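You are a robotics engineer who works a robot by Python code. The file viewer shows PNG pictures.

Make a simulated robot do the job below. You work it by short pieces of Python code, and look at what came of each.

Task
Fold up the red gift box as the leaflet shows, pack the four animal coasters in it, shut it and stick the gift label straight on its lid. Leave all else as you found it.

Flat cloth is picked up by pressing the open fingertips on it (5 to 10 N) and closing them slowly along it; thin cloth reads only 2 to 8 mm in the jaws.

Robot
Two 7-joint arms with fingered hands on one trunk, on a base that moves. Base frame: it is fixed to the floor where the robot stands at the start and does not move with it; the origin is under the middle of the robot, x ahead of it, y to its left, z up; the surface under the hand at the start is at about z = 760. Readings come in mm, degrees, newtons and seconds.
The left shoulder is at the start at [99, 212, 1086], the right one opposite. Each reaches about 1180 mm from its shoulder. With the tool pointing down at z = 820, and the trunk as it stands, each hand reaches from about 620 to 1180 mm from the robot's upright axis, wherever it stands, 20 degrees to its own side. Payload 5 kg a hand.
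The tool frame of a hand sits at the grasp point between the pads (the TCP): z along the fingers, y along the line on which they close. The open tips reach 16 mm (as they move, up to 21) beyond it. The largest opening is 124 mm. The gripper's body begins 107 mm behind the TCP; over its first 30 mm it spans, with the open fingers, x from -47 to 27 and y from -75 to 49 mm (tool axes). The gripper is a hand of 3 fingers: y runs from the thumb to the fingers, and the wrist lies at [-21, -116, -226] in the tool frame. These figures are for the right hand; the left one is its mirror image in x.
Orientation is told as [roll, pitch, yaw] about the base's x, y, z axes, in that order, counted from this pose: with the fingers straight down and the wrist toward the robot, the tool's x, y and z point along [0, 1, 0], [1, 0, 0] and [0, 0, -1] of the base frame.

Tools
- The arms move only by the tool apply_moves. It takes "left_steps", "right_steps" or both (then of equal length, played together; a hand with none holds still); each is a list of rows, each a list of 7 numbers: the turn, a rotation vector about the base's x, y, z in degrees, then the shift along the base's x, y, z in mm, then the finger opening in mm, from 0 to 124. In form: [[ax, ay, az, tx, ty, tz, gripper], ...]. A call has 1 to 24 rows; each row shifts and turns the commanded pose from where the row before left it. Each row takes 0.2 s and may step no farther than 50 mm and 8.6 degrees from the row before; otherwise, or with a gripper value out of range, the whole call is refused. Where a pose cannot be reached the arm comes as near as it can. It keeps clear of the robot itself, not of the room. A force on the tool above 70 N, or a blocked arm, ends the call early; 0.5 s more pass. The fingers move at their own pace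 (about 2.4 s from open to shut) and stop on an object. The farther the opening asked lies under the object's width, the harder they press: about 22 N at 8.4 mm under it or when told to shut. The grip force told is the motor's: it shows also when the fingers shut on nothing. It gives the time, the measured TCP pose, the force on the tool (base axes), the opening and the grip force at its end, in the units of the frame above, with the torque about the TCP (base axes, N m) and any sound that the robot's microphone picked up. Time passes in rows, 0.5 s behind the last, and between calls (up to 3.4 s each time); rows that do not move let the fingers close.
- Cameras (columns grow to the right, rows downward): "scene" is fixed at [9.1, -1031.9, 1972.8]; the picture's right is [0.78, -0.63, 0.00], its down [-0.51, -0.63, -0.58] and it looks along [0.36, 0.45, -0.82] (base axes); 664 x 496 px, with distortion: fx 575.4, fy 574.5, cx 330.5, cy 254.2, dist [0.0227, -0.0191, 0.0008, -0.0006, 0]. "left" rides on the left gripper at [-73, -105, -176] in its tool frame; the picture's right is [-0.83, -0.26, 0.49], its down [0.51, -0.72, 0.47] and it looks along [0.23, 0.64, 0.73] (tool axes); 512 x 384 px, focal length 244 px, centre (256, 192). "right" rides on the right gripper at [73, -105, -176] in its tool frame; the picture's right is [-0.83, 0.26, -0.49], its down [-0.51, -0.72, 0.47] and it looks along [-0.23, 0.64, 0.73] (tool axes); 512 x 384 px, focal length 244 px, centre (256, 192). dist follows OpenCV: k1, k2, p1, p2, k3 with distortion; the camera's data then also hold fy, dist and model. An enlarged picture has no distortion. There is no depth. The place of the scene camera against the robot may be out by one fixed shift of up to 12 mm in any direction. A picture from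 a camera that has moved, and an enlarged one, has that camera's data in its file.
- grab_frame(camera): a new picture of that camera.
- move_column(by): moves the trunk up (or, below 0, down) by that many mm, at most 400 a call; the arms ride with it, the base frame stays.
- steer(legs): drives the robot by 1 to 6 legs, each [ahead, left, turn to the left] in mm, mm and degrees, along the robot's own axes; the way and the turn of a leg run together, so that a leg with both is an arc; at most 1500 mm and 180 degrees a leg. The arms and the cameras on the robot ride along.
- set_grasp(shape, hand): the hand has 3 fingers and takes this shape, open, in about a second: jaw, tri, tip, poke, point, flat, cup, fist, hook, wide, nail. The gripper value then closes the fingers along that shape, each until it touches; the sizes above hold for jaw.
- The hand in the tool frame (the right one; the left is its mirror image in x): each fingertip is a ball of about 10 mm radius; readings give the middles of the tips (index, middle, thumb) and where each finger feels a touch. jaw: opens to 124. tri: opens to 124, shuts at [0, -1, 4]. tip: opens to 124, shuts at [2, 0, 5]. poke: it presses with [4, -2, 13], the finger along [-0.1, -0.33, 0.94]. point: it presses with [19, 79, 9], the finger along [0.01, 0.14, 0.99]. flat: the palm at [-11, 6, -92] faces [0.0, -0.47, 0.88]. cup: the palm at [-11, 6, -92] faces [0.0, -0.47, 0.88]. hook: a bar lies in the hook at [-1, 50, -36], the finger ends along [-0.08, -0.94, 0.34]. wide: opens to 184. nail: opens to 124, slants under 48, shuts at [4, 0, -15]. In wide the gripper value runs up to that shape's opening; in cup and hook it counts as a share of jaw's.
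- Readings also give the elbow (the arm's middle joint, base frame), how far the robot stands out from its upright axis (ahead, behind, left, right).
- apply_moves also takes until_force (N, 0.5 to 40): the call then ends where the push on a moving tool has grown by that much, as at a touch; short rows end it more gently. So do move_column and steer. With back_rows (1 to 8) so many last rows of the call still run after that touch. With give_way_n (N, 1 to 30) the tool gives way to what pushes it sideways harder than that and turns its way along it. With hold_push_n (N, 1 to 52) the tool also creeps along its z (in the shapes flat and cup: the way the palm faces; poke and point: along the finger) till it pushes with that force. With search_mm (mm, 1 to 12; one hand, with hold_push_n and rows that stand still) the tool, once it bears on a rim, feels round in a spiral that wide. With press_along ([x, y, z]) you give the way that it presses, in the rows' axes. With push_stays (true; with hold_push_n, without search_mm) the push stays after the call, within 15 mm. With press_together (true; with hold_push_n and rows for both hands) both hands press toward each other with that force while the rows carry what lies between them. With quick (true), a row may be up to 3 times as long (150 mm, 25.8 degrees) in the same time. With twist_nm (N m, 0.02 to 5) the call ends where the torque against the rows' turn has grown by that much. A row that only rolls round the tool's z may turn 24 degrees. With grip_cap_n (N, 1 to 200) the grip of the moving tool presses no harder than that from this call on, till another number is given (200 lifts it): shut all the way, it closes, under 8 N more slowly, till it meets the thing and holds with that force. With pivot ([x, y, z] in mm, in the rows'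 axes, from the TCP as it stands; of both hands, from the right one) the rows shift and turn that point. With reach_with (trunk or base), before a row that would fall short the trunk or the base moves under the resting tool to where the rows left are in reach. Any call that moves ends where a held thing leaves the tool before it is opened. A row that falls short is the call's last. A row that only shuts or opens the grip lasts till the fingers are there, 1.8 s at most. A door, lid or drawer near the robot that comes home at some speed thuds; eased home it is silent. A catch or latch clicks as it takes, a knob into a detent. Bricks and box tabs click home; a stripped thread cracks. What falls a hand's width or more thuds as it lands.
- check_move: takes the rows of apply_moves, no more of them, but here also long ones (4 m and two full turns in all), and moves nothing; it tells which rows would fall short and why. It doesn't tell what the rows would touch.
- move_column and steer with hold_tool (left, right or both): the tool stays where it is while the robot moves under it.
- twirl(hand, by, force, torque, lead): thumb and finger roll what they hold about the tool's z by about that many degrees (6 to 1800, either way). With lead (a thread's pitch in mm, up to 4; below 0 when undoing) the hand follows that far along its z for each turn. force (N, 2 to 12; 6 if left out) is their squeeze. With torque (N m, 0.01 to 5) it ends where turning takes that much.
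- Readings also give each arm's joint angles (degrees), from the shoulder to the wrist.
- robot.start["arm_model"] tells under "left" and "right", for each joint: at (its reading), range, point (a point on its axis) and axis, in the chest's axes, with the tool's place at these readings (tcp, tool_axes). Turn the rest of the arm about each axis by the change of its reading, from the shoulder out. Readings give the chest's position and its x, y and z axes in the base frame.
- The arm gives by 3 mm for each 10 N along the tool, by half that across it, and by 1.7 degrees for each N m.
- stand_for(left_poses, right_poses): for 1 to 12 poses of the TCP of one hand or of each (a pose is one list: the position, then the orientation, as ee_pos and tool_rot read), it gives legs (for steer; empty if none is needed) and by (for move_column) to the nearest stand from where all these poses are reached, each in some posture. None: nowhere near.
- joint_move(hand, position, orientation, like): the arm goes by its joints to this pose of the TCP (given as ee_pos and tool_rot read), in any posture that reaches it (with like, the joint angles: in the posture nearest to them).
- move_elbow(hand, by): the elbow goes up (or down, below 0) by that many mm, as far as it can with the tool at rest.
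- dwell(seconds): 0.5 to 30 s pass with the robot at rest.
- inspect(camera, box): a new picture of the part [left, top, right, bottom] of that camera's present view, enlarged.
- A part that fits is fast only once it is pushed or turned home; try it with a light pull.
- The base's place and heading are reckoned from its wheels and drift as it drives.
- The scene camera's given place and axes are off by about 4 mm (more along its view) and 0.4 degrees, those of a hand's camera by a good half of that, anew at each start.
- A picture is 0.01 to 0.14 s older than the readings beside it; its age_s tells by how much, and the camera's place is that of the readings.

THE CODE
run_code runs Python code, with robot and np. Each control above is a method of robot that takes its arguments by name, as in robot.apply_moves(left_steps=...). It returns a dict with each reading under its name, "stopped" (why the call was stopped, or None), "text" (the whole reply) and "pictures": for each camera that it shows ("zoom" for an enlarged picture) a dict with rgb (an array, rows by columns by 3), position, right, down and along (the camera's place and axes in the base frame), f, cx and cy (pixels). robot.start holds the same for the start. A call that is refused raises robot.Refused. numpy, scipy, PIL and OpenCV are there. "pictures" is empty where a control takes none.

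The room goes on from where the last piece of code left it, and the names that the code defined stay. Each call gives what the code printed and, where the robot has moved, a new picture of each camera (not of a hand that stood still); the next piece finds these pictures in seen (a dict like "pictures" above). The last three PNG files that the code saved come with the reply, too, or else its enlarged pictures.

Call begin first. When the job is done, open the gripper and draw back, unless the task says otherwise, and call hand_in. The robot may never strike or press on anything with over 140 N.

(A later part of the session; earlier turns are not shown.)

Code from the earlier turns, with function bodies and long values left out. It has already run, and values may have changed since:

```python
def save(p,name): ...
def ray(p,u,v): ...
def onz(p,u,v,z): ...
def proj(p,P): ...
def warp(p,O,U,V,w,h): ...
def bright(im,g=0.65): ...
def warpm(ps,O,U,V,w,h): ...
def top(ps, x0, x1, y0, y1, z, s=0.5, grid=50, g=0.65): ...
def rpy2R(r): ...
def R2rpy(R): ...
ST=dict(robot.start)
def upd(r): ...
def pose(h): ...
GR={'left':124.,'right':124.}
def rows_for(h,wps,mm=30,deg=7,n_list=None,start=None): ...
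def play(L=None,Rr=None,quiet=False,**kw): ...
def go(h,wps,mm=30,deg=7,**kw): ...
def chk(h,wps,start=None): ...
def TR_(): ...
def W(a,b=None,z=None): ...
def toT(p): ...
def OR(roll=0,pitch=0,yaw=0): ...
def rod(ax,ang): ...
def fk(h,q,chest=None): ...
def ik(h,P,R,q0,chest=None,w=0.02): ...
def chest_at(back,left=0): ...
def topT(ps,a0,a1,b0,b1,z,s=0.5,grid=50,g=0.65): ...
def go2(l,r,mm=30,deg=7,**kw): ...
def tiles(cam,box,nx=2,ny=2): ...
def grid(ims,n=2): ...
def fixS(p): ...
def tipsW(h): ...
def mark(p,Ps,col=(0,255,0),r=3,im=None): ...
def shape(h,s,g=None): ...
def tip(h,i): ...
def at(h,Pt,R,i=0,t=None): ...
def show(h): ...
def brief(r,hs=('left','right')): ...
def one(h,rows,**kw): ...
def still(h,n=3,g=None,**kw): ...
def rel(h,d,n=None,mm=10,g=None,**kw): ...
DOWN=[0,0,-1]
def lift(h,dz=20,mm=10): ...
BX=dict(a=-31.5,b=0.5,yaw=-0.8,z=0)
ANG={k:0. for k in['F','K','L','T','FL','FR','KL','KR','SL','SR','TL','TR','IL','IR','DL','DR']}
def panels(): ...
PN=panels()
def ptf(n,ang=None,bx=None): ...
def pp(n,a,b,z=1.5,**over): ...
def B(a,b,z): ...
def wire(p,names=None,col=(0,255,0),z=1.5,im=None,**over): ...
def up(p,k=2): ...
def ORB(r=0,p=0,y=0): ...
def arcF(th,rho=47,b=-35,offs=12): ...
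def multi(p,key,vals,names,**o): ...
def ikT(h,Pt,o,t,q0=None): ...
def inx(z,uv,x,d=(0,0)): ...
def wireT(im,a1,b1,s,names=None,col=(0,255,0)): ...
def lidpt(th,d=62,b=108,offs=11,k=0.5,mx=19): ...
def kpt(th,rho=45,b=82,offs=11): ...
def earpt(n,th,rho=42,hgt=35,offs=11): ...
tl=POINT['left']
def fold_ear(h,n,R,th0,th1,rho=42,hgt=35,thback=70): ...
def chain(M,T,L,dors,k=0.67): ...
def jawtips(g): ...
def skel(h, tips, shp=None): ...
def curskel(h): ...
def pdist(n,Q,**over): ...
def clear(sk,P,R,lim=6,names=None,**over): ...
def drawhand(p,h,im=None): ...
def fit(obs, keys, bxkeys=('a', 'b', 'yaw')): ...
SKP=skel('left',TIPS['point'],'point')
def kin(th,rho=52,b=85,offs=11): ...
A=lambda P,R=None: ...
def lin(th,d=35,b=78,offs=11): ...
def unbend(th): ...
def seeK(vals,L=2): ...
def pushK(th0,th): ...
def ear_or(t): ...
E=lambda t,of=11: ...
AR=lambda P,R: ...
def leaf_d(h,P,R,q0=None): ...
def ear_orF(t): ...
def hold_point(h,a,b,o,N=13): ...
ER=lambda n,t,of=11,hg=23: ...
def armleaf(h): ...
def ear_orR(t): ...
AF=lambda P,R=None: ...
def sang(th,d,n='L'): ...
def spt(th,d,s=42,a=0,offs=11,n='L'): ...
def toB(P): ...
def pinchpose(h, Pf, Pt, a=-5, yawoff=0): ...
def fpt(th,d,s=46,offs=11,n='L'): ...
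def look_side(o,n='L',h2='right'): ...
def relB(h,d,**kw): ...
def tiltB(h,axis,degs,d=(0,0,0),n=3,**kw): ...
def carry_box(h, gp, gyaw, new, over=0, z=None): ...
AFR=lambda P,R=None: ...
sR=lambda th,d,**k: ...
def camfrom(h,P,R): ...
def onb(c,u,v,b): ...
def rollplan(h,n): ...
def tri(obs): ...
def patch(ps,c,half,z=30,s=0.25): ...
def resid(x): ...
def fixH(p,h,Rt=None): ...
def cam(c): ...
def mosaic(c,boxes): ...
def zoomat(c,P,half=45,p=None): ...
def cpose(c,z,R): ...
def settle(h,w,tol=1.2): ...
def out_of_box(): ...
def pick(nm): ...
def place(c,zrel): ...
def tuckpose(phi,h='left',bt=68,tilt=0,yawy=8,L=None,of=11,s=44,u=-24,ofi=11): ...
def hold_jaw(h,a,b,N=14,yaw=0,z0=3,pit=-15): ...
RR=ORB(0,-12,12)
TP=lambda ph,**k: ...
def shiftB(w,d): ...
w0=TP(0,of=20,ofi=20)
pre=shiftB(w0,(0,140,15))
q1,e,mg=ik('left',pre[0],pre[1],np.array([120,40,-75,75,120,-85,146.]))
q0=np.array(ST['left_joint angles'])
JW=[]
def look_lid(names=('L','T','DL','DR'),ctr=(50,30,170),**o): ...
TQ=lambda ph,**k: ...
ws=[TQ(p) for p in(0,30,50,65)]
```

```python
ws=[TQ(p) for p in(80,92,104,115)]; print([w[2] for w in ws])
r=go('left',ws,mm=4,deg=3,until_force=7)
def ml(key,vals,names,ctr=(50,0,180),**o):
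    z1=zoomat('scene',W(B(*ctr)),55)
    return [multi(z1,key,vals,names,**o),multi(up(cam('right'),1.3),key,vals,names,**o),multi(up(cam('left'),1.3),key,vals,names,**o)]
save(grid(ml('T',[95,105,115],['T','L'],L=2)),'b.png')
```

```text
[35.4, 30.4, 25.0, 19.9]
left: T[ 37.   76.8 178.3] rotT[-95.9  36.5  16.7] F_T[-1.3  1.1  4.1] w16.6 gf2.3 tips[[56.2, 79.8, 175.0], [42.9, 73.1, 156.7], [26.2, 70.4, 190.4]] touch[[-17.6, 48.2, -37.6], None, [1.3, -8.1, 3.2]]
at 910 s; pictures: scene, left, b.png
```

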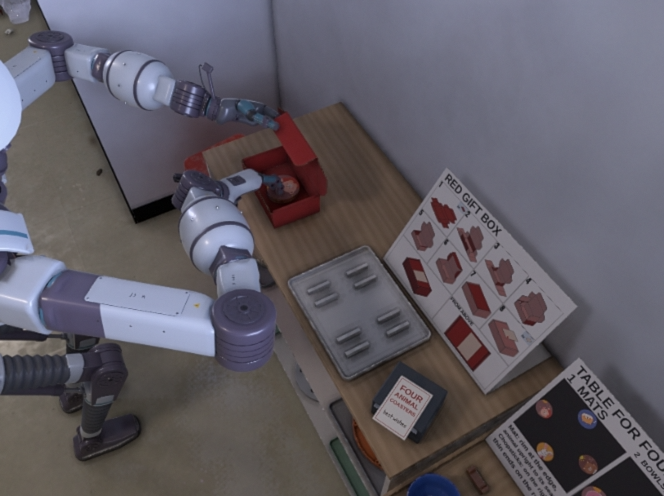

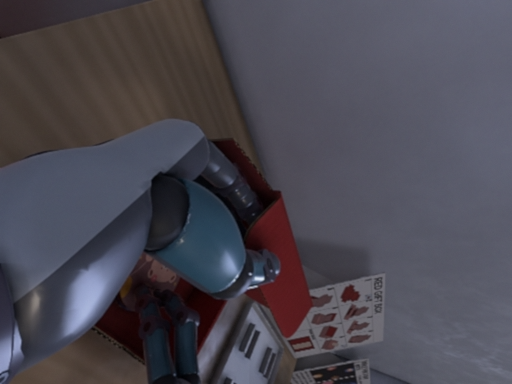

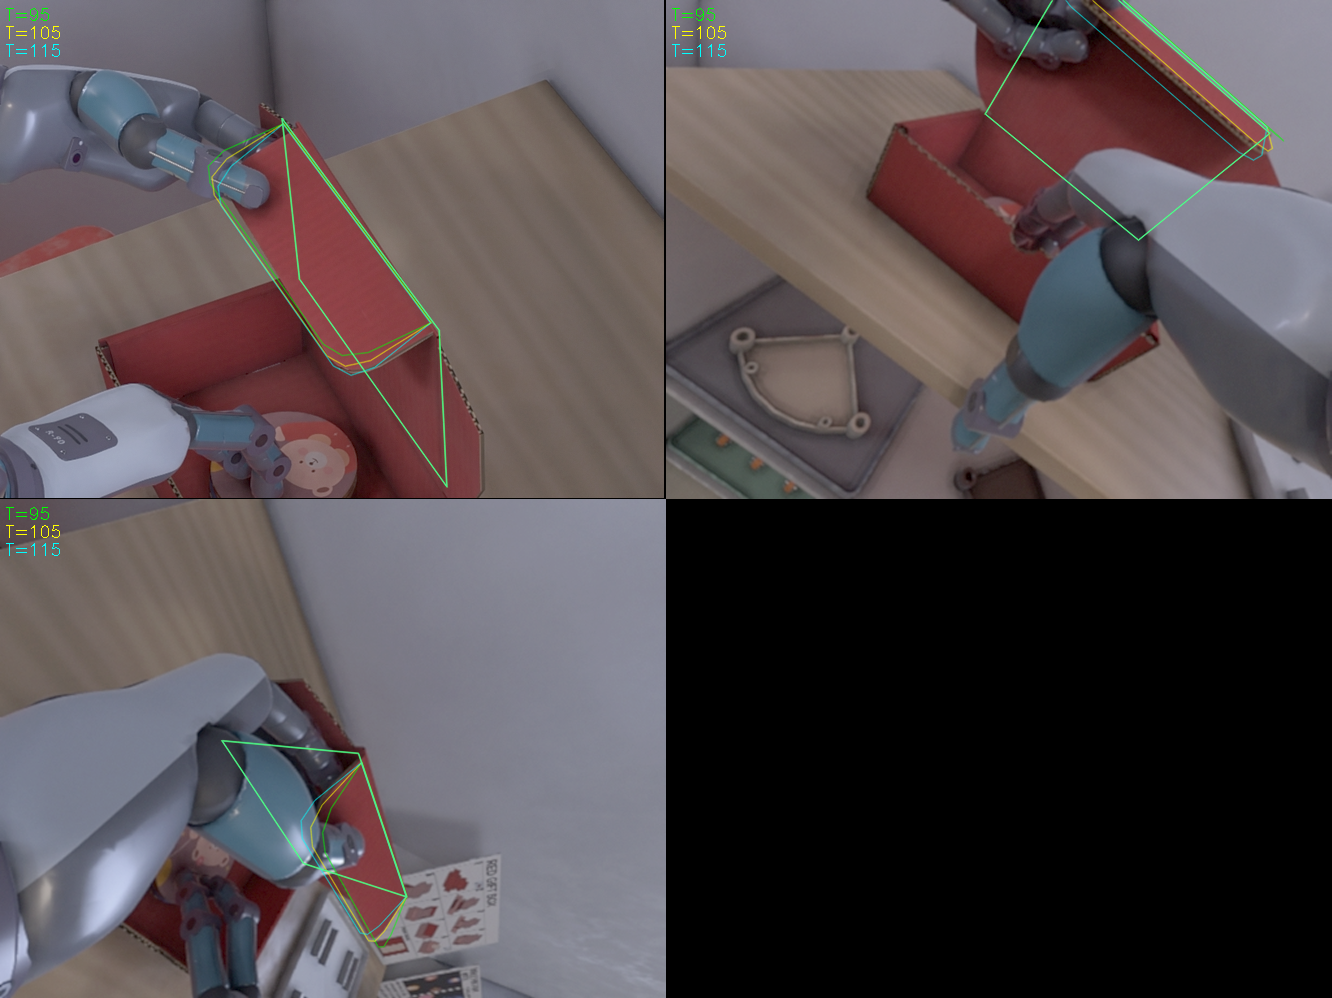

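```python
im=look_lid(T=105); save(im,'a.png'); save(bright(cam('scene')['rgb']),'b.png')
r=upd(robot.dwell(seconds=0.5)); brief(r); print(ST['left_joint angles'],ST['right_joint angles'])
for k in ['F','K','L','T','DL','DR','IL','SL','TL']: print(k,PN[k])
print(JW)
```

```text
left: T[ 37.5  76.5 178.2] rotT[-96.   36.6  16.7] F_T[-0.6 -0.2  3.2] w19.2 gf0.2 tips[[58.4, 78.8, 174.5], [44.7, 72.7, 154.8], [23.4, 68.3, 192.6]] touch[[-15.4, 37.7, -6.5], None, [4.1, -12.9, 4.3]]
right: T[-86.9  -7.   18.9] rotT[ -0.3 -14.1  12.3] F_T[-0.7 -0.3 12.9] w121.6 gf0.1 tips[[-20.4, 16.1, 32.3], [-14.0, -6.5, 31.5], [-156.1, -22.7, -0.7]] touch[None, [-12.2, 75.1, 14.7], None]

[100.2, 56.2, -74.0, 116.2, 31.4, -25.2, 169.5] [121.6, 43.2, -102.8, 129.1, 25.2, -72.7, 88.9]
F ('B', (-66, 0), (0, 1), [(-66, -104), (-129, -104), (-129, 104), (-66, 104)])
K ('B', (66, 0), (0, -1), [(66, -104), (129, -104), (129, 104), (66, 104)])
L ('K', (129, 0), (0, -1), [(129, -98), (258, -98), (258, 98), (129, 98)])
T ('L', (258, 0), (0, -1), [(258, -92), (297, -92), (310, -86), (315, -73), (315, 73), (310, 86), (297, 92), (258, 92)])
DL ('L', (0, 98), (1, 0), [(131, 98), (136, 112), (149, 127), (166, 140), (186, 151), (232, 151), (251, 98)])
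DR ('L', (0, -98), (-1, 0), [(131, -98), (136, -112), (149, -127), (166, -140), (186, -151), (232, -151), (251, -98)])
IL ('TL', (0, 177), (1, 0), [(-63, 177), (-60, 239), (60, 239), (63, 177)])
SL ('B', (0, 106), (1, 0), [(-67, 106), (-67, 171), (67, 171), (67, 106)])
TL ('SL', (0, 171), (1, 0), [(-63, 171), (-63, 177), (63, 177), (63, 171)])
[(array([540.7, 137.6, 933.1]), array([[ 0.8,  0.5, -0.3],
       [ 0.5, -0.8, -0.1],
       [-0.3, -0.1, -1. ]])), (array([547.8, 127.1, 941.7]), array([[ 0.5,  0.7, -0.5],
       [ 0.7, -0.7, -0.2],
       [-0.5, -0.3, -0.8]])), (array([561.7, 115.3, 953.3]), array([[ 0.1,  0.7, -0.7],
       [ 0.8, -0.4, -0.4],
       [-0.5, -0.5, -0.6]])), (array([581.7, 104.2, 964.7]), array([[-0.3,  0.6, -0.7],
       [ 0.8, -0.2, -0.5],
       [-0.5, -0.8, -0.5]])), (array([605.8,  95.8, 973.7]), array([[-0.6,  0.4, -0.7],
       [ 0.7,  0. , -0.7],
       [-0.2, -0.9, -0.3]])), (array([630.8,  91.4, 979.4]), array([[-0.9,  0.1, -0.5],
       [ 0.5,  0.2, -0.8],
       [ 0. , -1. , -0.2]])), (array([653.8,  91.6, 982. ]), array([[-0.9, -0.3, -0.4],
       [ 0.3,  0.3, -0.9],
       [ 0.3, -0.9, -0.2]])), (array([672. ,  96.5, 983.3]), array([[-0.8, -0.6, -0.2],
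       [-0. ,  0.4, -0.9],
       [ 0.6, -0.7, -0.3]]))]
at 913 s; pictures: scene, right, a.png, b.png
```

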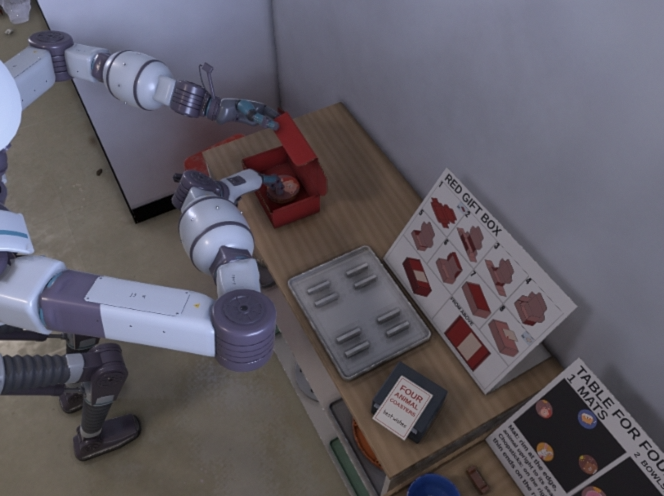

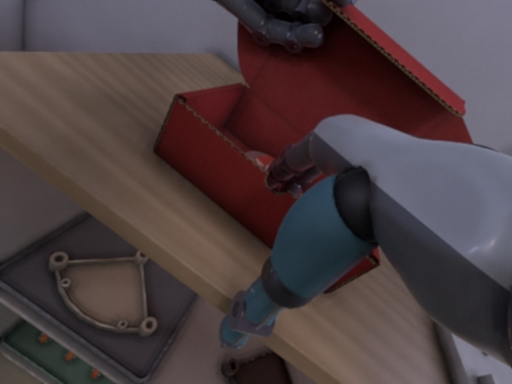

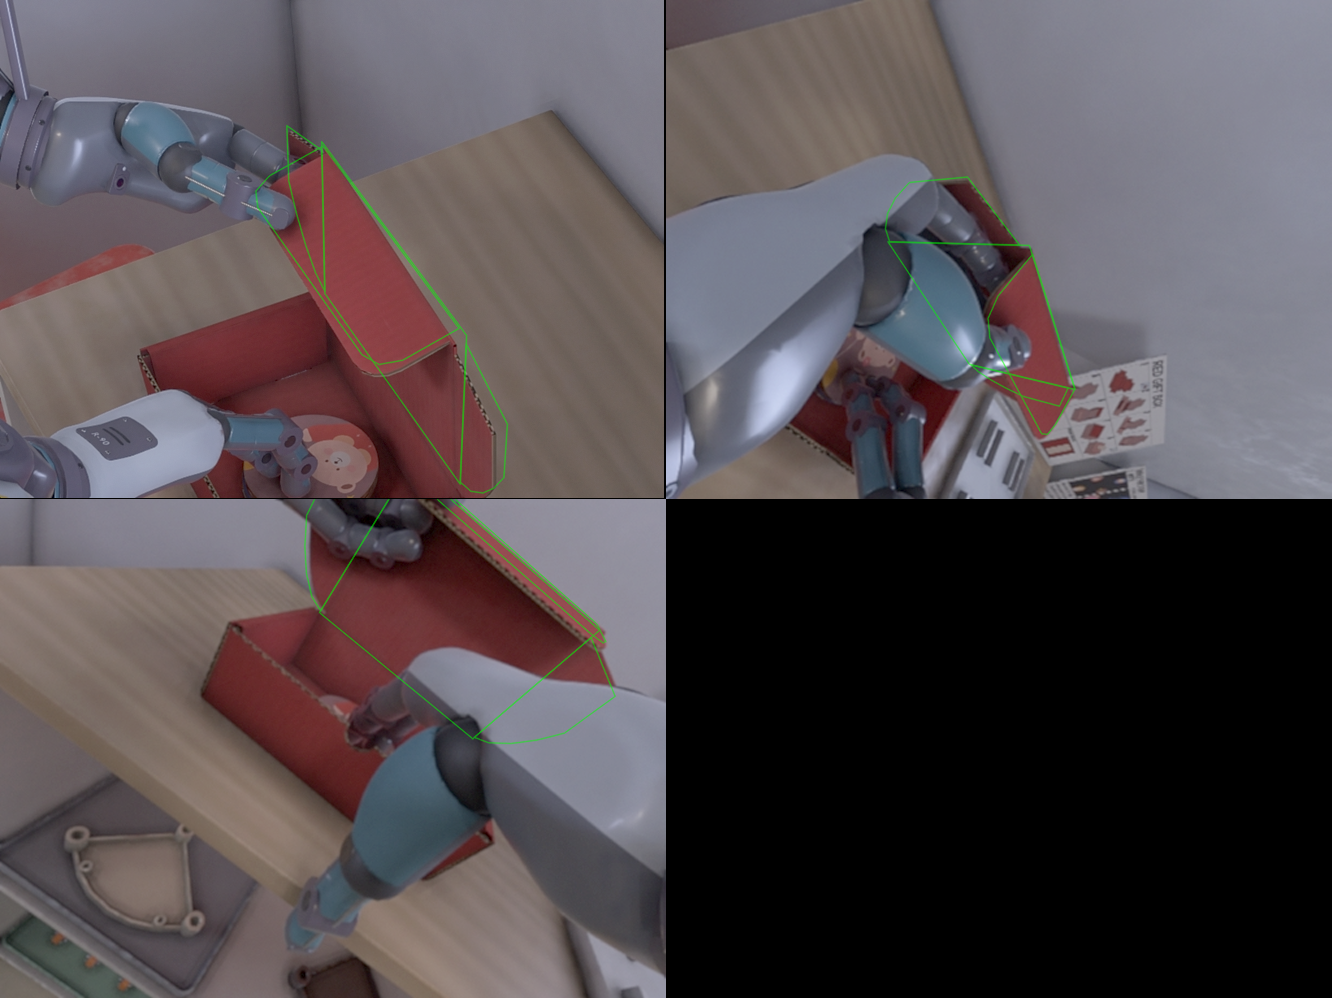

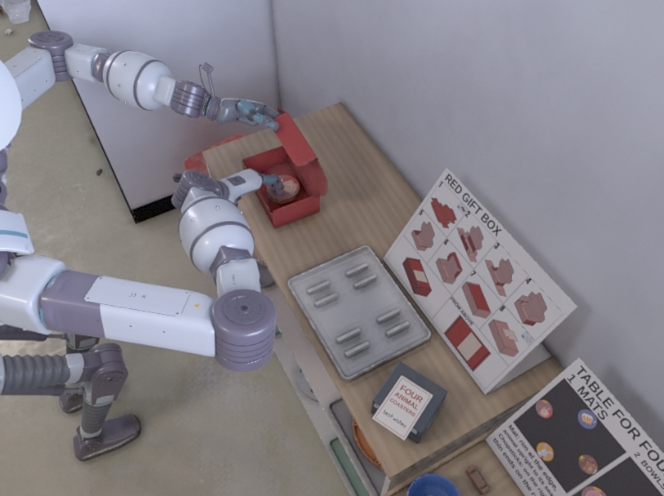

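```python
for ph in (100,80,60,45):
    w=TQ(ph); print(ph,toT(w[0]).round(0),R2rpy(TR_().T@w[1]),w[2])
for ph in (100,80,60,45):
    w=TQ(ph); r=go('left',[w],mm=4,deg=3,quiet=True); r=still('left',2)
ims=ml('T',[55,65,75],['T'],ctr=(50,20,180)); save(grid(ims),'a.png')
```

```text
100 [ 37.  79. 183.] [-89.8  48.3  20.7] 26.9
80 [ 39.  80. 191.] [-77.5  61.   29.9] 35.4
60 [ 43.  81. 199.] [-54.7  71.2  49.9] 42.6
45 [ 48.  82. 203.] [-22.9  75.3  79.6] 47.0
left: T[ 38.3  79.1 181.3] rotT[-89.7  48.5  20.8] F_T[0.4 0.3 0.2] w27.8 gf0.1 tips[[60.4, 82.0, 169.7], [43.2, 75.5, 153.6], [23.7, 69.0, 200.2]] touch[None, None, [4.7, -17.6, 4.2]]

left: T[ 38.1  80.1 191. ] rotT[-77.3  61.   30.4] F_T[ 0.3  0.5 -0.6] w37.2 gf0.1 tips[[58.8, 83.6, 171.1], [37.6, 78.9, 159.0], [26.4, 70.0, 215.7]] touchNone

left: T[ 42.7  81.  197.8] rotT[-55.4  71.1  49.1] F_T[-0.8  0.2 -0.5] w43.0 gf0.0 tips[[59.5, 85.2, 170.6], [35.8, 80.6, 163.3], [35.8, 69.9, 227.7]] touchNone

left: T[ 48.3  82.8 205.5] rotT[-22.9  75.6  79.6] F_T[-0.   0.1  0.4] w47.7 gf0.0 tips[[60.5, 88.4, 172.9], [35.2, 82.0, 170.6], [47.1, 71.3, 237.8]] touchNone
at 921 s; pictures: scene, left, a.png
```

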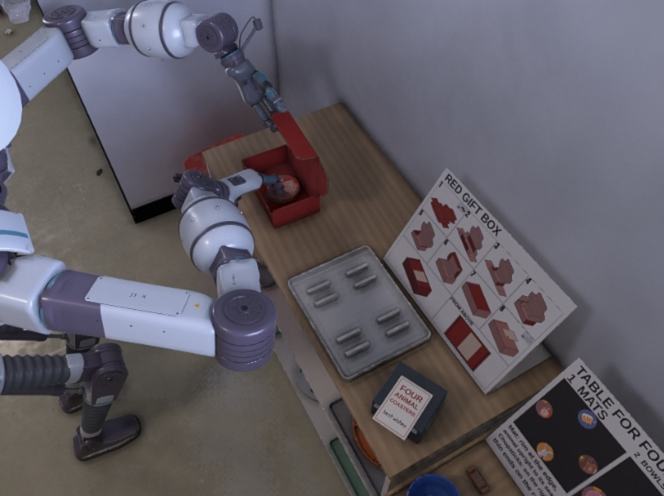

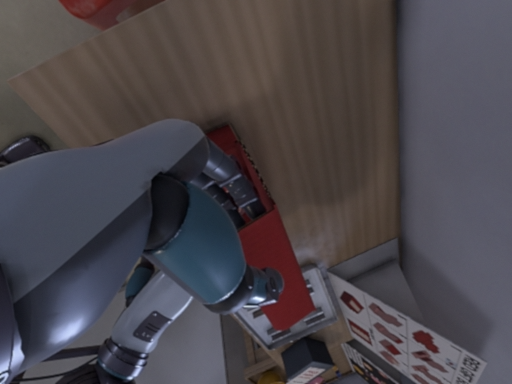

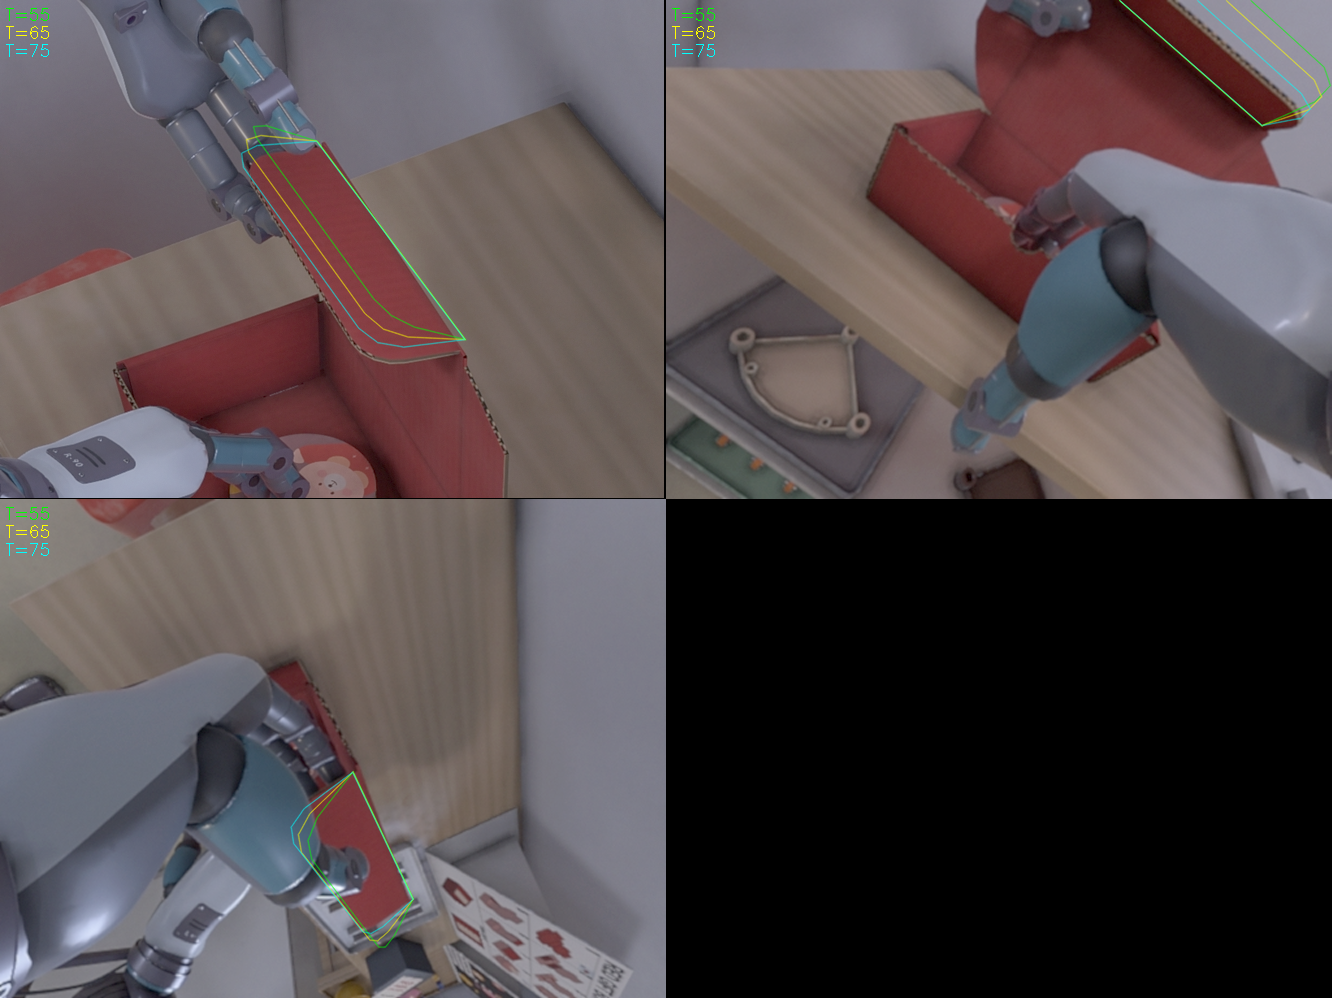

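```python
r=rel('left',[-8,0,0],mm=4,quiet=True)
r=rel('left',[-10,150,10],mm=12,until_force=4)
print(ST['left_joint angles'],toT(ST['left_elbow']))
ims=ml('T',[65,75,85],['T','L','DL','DR'],ctr=(50,20,150)); save(grid(ims),'a.png')
```

```text
left: T[ 30.3 232.9 215.2] rotT[-23.   75.8  79.6] F_T[-0.4  0.1  0.4] w47.7 gf0.0 tips[[42.5, 238.4, 182.6], [17.2, 232.0, 180.3], [29.1, 221.5, 247.5]] touchNone

[114.8, 61.3, -69.7, 98.1, 110.4, -68.9, 132.7] [-421.7  630.1  293.8]
at 929 s; pictures: scene, left, a.png
```

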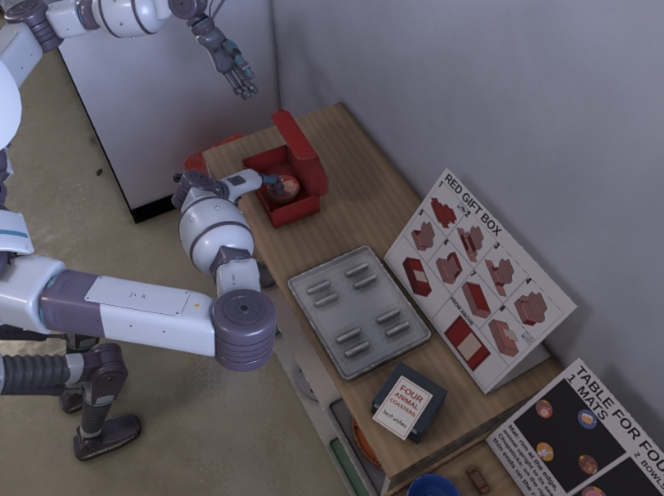

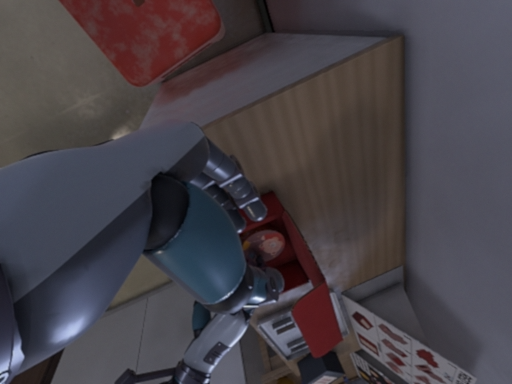

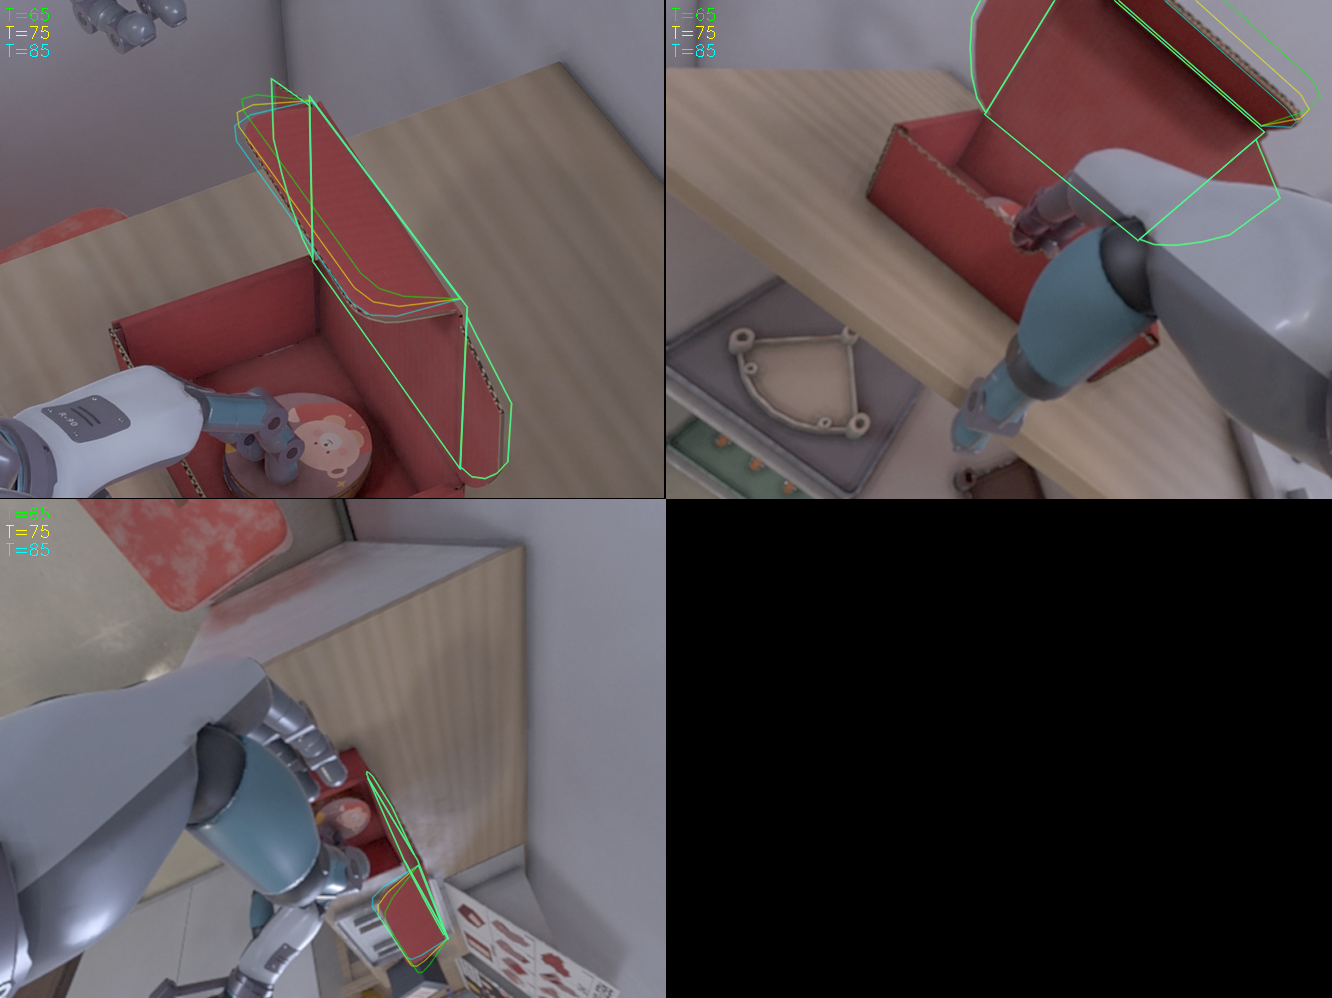

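```python
ANG['T']=77
z1=zoomat('scene',W(B(30,-60,80)),42); z2=zoomat('scene',W(B(30,60,110)),42)
zl=zoomat('left',W(B(30,0,100)),70); zr=zoomat('right',W(B(40,0,130)),150)
nm_=['F','K','L','T','DL','DR','SL','SR','TL','TR']
save(grid([wire(z1,nm_),wire(z2,nm_),wire(zl,nm_),wire(zr,nm_)]),'a.png')
save(grid([z1,z2,zl,zr]),'b.png')
```

```text
at 929 s; pictures: a.png, b.png
```

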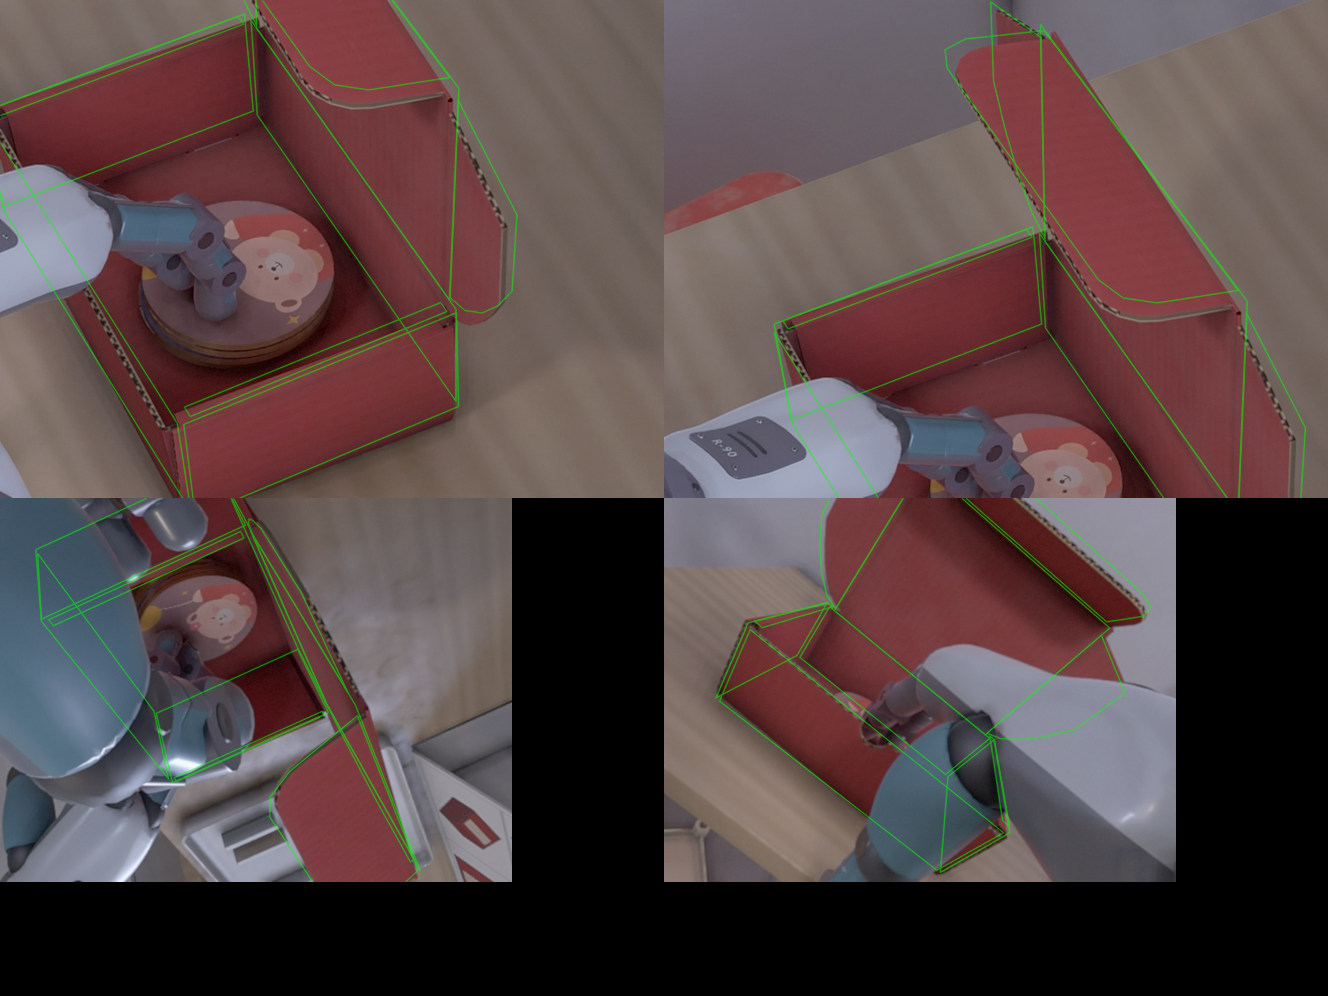

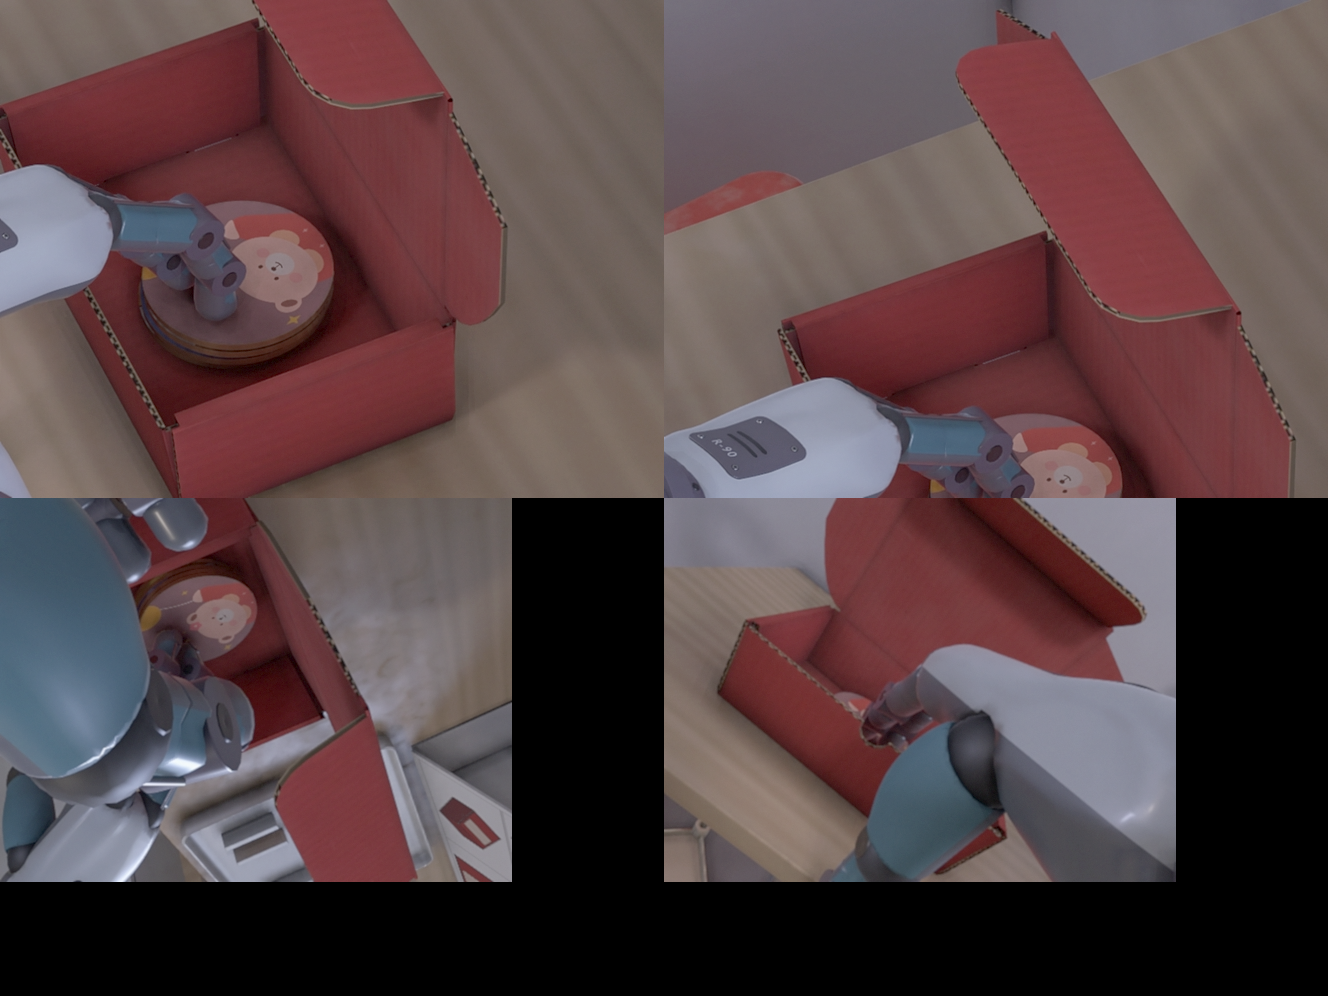

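```python
obs=[(z1,'F',-129,-104,166,428),(z2,'F',-129,104,117,330),(z1,'L',258,-98,451,99),(z1,'DR',232,-151,504,225),(z2,'DL',232,151,336,12),(z2,'L',258,98,389,35),(z1,'B',67,-109,455,417),
(zr,'F',-129,104,752-664,627-498),(zr,'B',-67,106,720-664,692-498),(zr,'L',258,-98,1113-664,630-498),(z1,'T',297,-92,372,105),(z2,'T',297,92,985-664,46)]
fit(obs,['L','T'])
save(grid([wire(z1,nm_),wire(z2,nm_),wire(zl,nm_),wire(zr,nm_)]),'a.png'); print(BX,ANG)
```

```text
{'a': np.float64(-1.0), 'b': np.float64(9.6), 'yaw': np.float64(-2.2), 'L': np.float64(-2.4), 'T': np.float64(81.0)} [ 0.3 -1.2 -0.2 -0.6  2.2 -0.4  2.3  0.7  3.1 -3.8  0.1 -3.2 -0.   1.7  0.   0.3 -0.6  4.3  1.8  1.7 -3.5 -1.2 -4.2 -0.5]
{'a': np.float64(-0.9544995623037912), 'b': np.float64(9.618083422984862), 'yaw': np.float64(-2.2493275411285367), 'z': 0} {'F': 89, 'K': 89, 'L': np.float64(-2.3543079036389107), 'T': np.float64(81.0153540836797), 'FL': 90, 'FR': 90, 'KL': 90, 'KR': 90, 'SL': 90, 'SR': 90, 'TL': 90, 'TR': 90, 'IL': 90, 'IR': 90, 'DL': 0.0, 'DR': 0.0}
at 929 s; pictures: a.png
```

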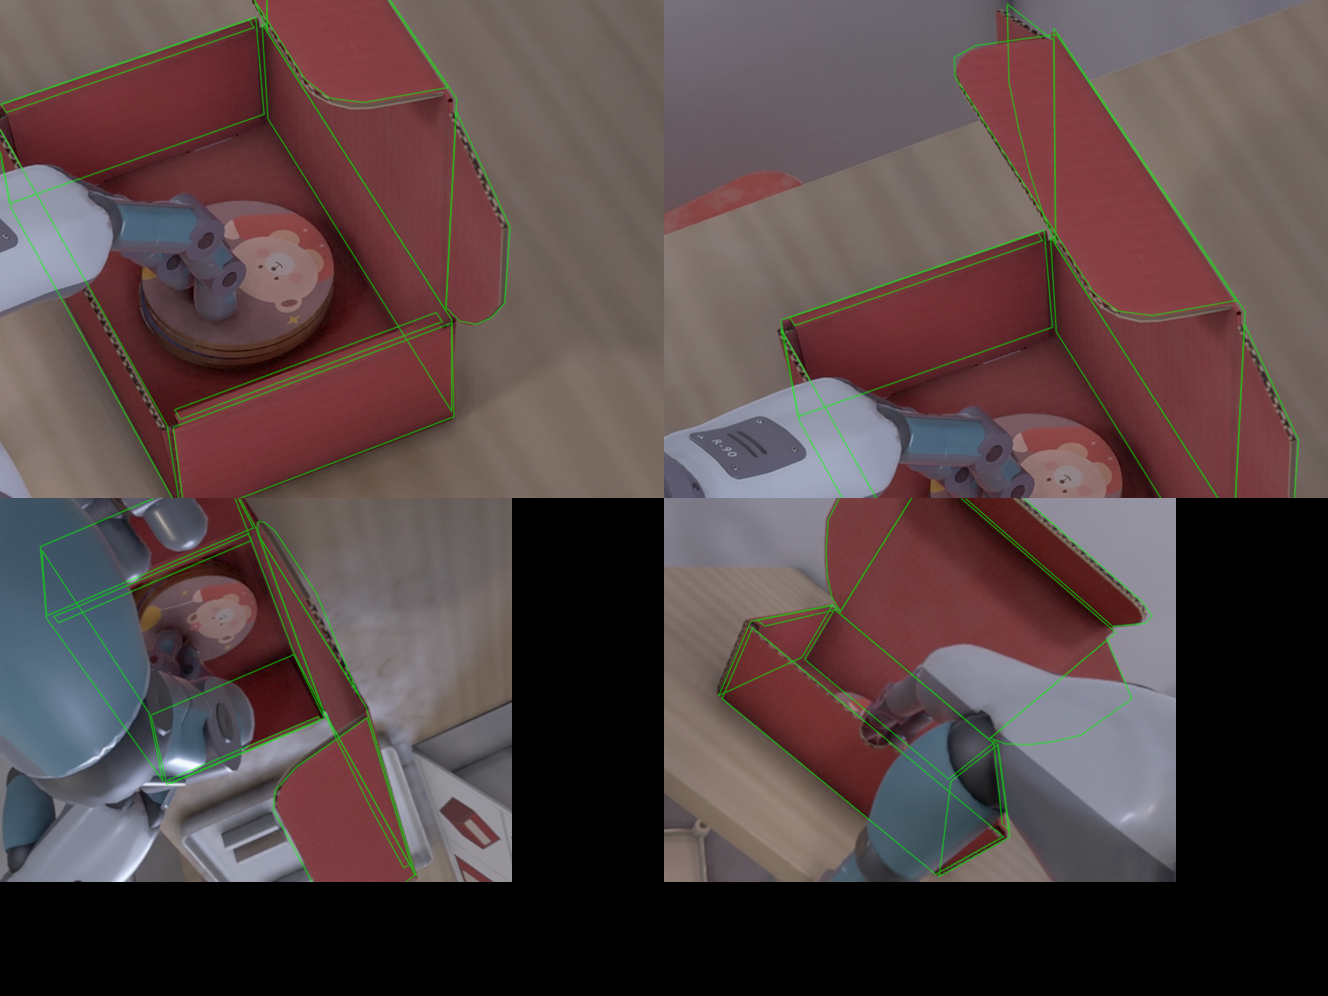

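```python
ANG['T']=80; ANG['L']=-2.4; ANG['DL']=2; ANG['DR']=2
print(pose('left')[1].T@TR_())
def lam(ph): return np.interp(ph,[0,40,80,125],[-2,15,2,-7])
def flap_pt(ph,sg=1,fa=180,rho=37,of=11,L=None):
    n='DL' if sg>0 else 'DR'
    return pp(n,fa,sg*(98+rho),-of+1.5,**{n:ph,'L':lam(ph) if L is None else L})
def Rfrom(zdir,ydir):
    Rb,_=ptf('B'); z=np.array(zdir,float); z/=np.linalg.norm(z); y=np.array(ydir,float); y-=z*(y@z); y/=np.linalg.norm(y)
    return TR_()@Rb@np.c_[np.cross(y,z),y,z]
def RFL(ph):
    yw=np.radians(np.interp(ph,[0,125],[-8,20]))
    return Rfrom([np.sin(yw),-np.cos(yw),-0.15],[0,0,-1])
q=np.array(ST['left_joint angles'])
for ph in (-20,0,20,40,60,80,100,125):
    R=RFL(ph); P=at('left',flap_pt(ph),R,t=tl); q,e,mg=ik('left',P,R,q); _,_,pts=fk('left',q)
    print(ph,toB(flap_pt(ph)).round(0),'err',round(e),'mg',round(mg),q.round(0),toT(pts[3]).round(0),toT(pts[5]).round(0),clear(SKP,P,R,6,DL=ph,L=lam(ph)))
for L in (15,25,35): print(L,clear(curskel('right'),*pose('right'),15,L=L,DL=45))
```

```text
[[-1.  -0.2 -0.1]
 [ 0.   0.2 -1. ]
 [ 0.2 -0.9 -0.2]]
-20 [ 94. 128. 116.] err 0 mg 30 [113.  41. -66.  75. 118. -85. 112.] [-301.  518.  258.] [ 93. 332. 341.] {'idx2-DL': -7, 'idx3-DL': -7, 'thb3-DL': 0}
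0 [ 82. 135. 116.] err 0 mg 30 [112.  42. -66.  77. 118. -85. 113.] [-310.  529.  258.] [ 81. 339. 342.] {'idx2-DL': -1, 'idx3-DL': -1}
20 [ 61. 137. 117.] err 0 mg 34 [110.  46. -65.  85. 116. -81. 119.] [-333.  554.  251.] [ 45. 341. 342.] {'idx3-DL': 0, 'idx2-DL': 5}
40 [ 41. 134. 112.] err 0 mg 39 [109.  49. -64.  92. 114. -76. 126.] [-354.  574.  246.] [  9. 337. 337.] {'idx3-DL': 0}
60 [ 35. 127. 113.] err 0 mg 40 [108.  51. -64.  96. 112. -72. 132.] [-363.  582.  247.] [-13. 327. 338.] {'idx3-DL': 0}
80 [ 32. 117. 116.] err 0 mg 33 [109.  52. -66.  99. 110. -67. 139.] [-367.  586.  253.] [-31. 312. 342.] {'idx3-DL': 0}
100 [ 31. 104. 119.] err 0 mg 26 [111.  52. -68. 102. 106. -64. 146.] [-367.  587.  259.] [-46. 293. 344.] {'idx3-DL': 0}
125 [ 37.  87. 122.] err 0 mg 16 [111.  51. -69. 105. 101. -60. 156.] [-359.  581.  262.] [-58. 268. 347.] {'idx3-DL': 0}
15 {'idx2-F': 10, 'idx1-F': 10}
25 {'idx2-F': 10, 'idx1-F': 10}
35 {'idx2-F': 10, 'idx1-F': 10, 'palm-T': 10, 'mid1-T': 12}
at 929 s; pictures: none, as the robot has not moved
```

```python
def RFL(ph):
    yw=np.radians(np.interp(ph,[-20,0,40,125],[-18,-18,-2,15]))
    return Rfrom([np.sin(yw),-np.cos(yw),-0.15],[0,0,-1])
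r=still('right',6,hold_push_n=20,press_along=DOWN,push_stays=True)
shape('left','point'); GR['left']=0; r=still('left',4,quiet=True); print(ST['left_fingertips'])
R=RFL(-20)
wps=[A(B(95,215,135),R),A(B(97,135,116),R)]
print(chk('left',wps))
r=go('left',wps[:1],mm=12,quiet=True)
r=go('left',wps[1:],mm=8,until_force=3)
im=look_lid(ctr=(50,80,120)); save(im,'a.png')
```

```text
right: T[-85.5  -6.6  16.2] rotT[ -0.2 -15.1  12.3] F_T[-1.9 -0.4 18.6] w120.9 gf0.0 tips[[-19.2, 16.6, 30.8], [-13.0, -7.1, 30.6], [-154.4, -22.1, -4.6]] touch[None, [-12.7, 74.7, 15.1], None]

left point [[-19.3, 80.8, -1.8], [13.3, -10.1, -63.1], [-23.5, 40.8, -33.2]]
[[-19.0, 78.0, 0.4], [14.3, -8.7, -69.0], [-23.1, 36.9, -32.9]]
every row is in reach
left fingertips at the last pose, as now bent (base frame): [[686.0, 1.0, 875.0], [685.0, 65.0, 972.0], [703.0, 21.0, 921.0]]
left: T[ 79.1 137.5 192.5] rotT[ 0.7 81.1 70.2] F_T[-0.4 -0.3  0. ] w119.0 gf0.2 tips[[100.9, 141.8, 115.3], [89.2, 205.1, 211.8], [114.1, 165.2, 161.1]] touchNone
at 943 s; pictures: scene, left, a.png
```

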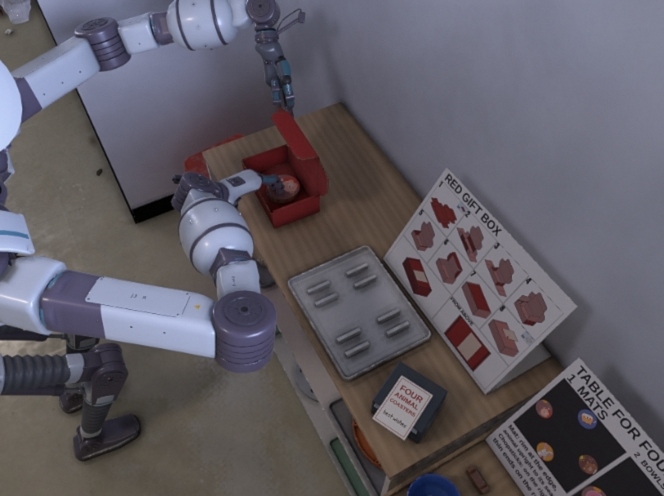

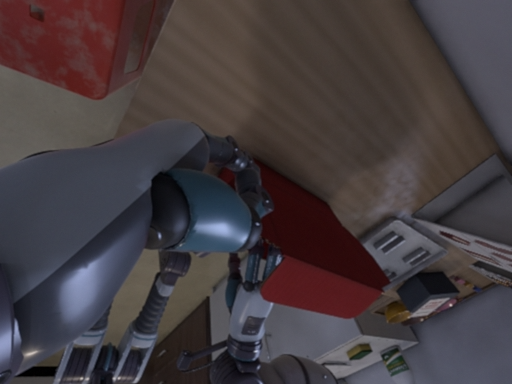

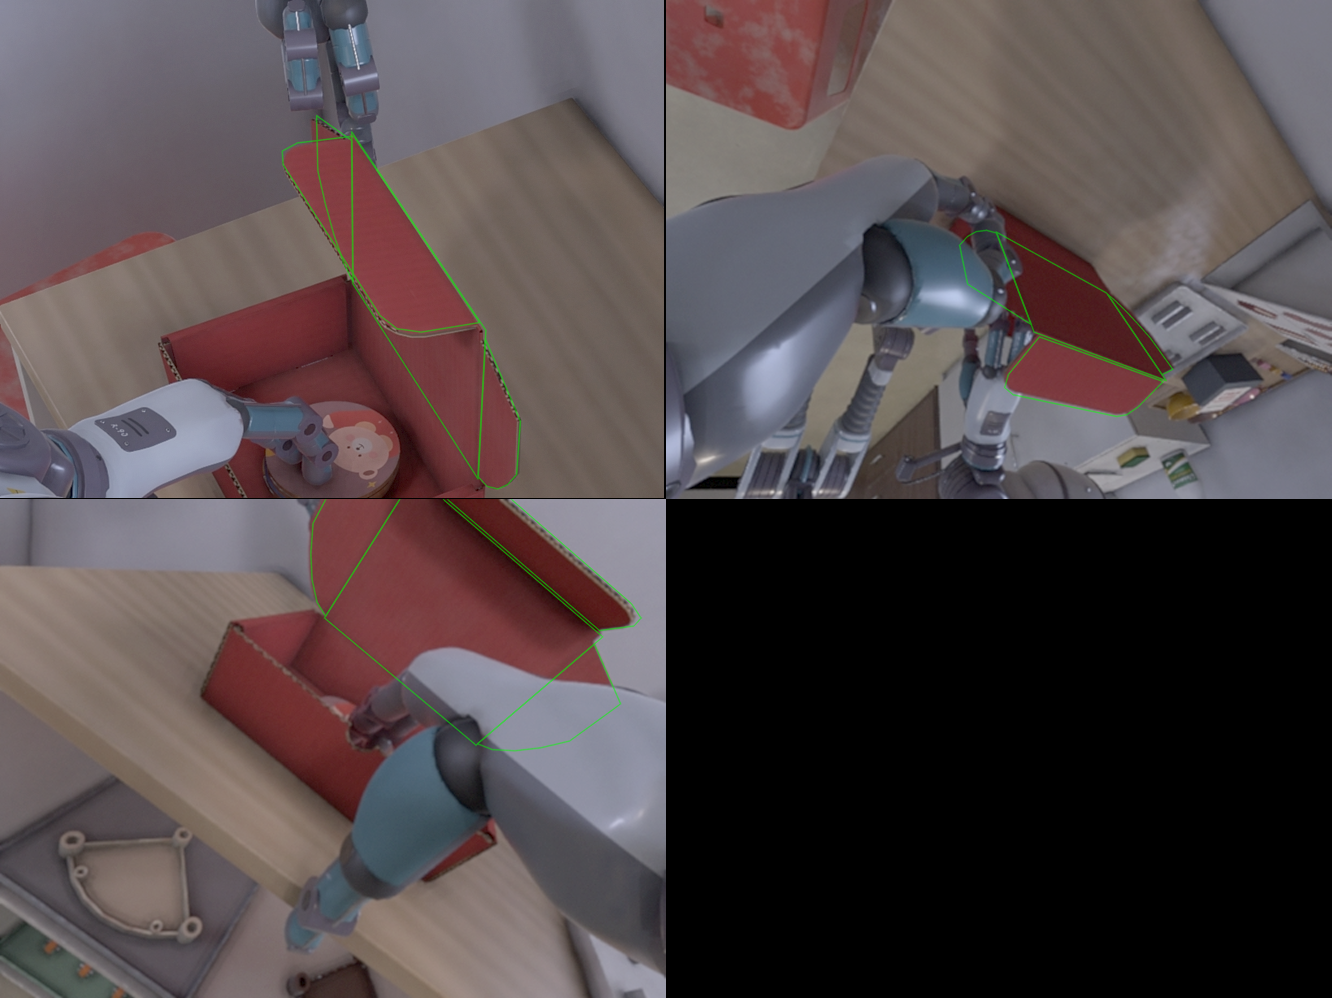

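```python
for ph in (0,20,40,55):
    r=go('left',[A(flap_pt(ph),RFL(ph))],mm=4,deg=3,until_force=9)
    if r['stopped']: break
ims=ml('L',[5,15,25],['L','T','DL'],ctr=(40,60,130),DL=55); save(grid(ims),'a.png')
```

```text
left: T[ 63.6 136.9 194.4] rotT[-0.5 81.5 69.8] F_T[-0.1  0.2 -0.1] w119.0 gf0.0 tips[[85.3, 140.9, 117.2], [72.7, 204.7, 213.2], [98.2, 164.8, 162.8]] touchNone

left: T[ 44.5 134.8 193.1] rotT[-3.1 81.7 74.8] F_T[2.3 1.  0.3] w0.1 gf0.1 tips[[66.0, 141.3, 116.0], [44.5, 203.4, 211.5], [75.3, 167.0, 161.5]] touch[[-11.8, 76.5, 3.5], None, None]

left: T[ 25.8 132.6 189.9] rotT[-0.7 81.4 84.8] F_T[3.6 1.3 0.7] w0.1 gf0.1 tips[[45.8, 142.3, 112.8], [16.8, 200.4, 208.8], [51.9, 168.7, 158.4]] touch[[-15.0, 85.2, 7.0], None, None]

left: T[ 21.1 127.1 189.4] rotT[ 0.  81.2 88.9] F_T[3.3 0.8 0.5] w118.7 gf0.2 tips[[39.3, 138.6, 113.0], [8.1, 194.3, 208.6], [45.0, 164.8, 158.0]] touch[[-13.2, 84.3, 7.5], None, None]
at 949 s; pictures: scene, left, a.png
```

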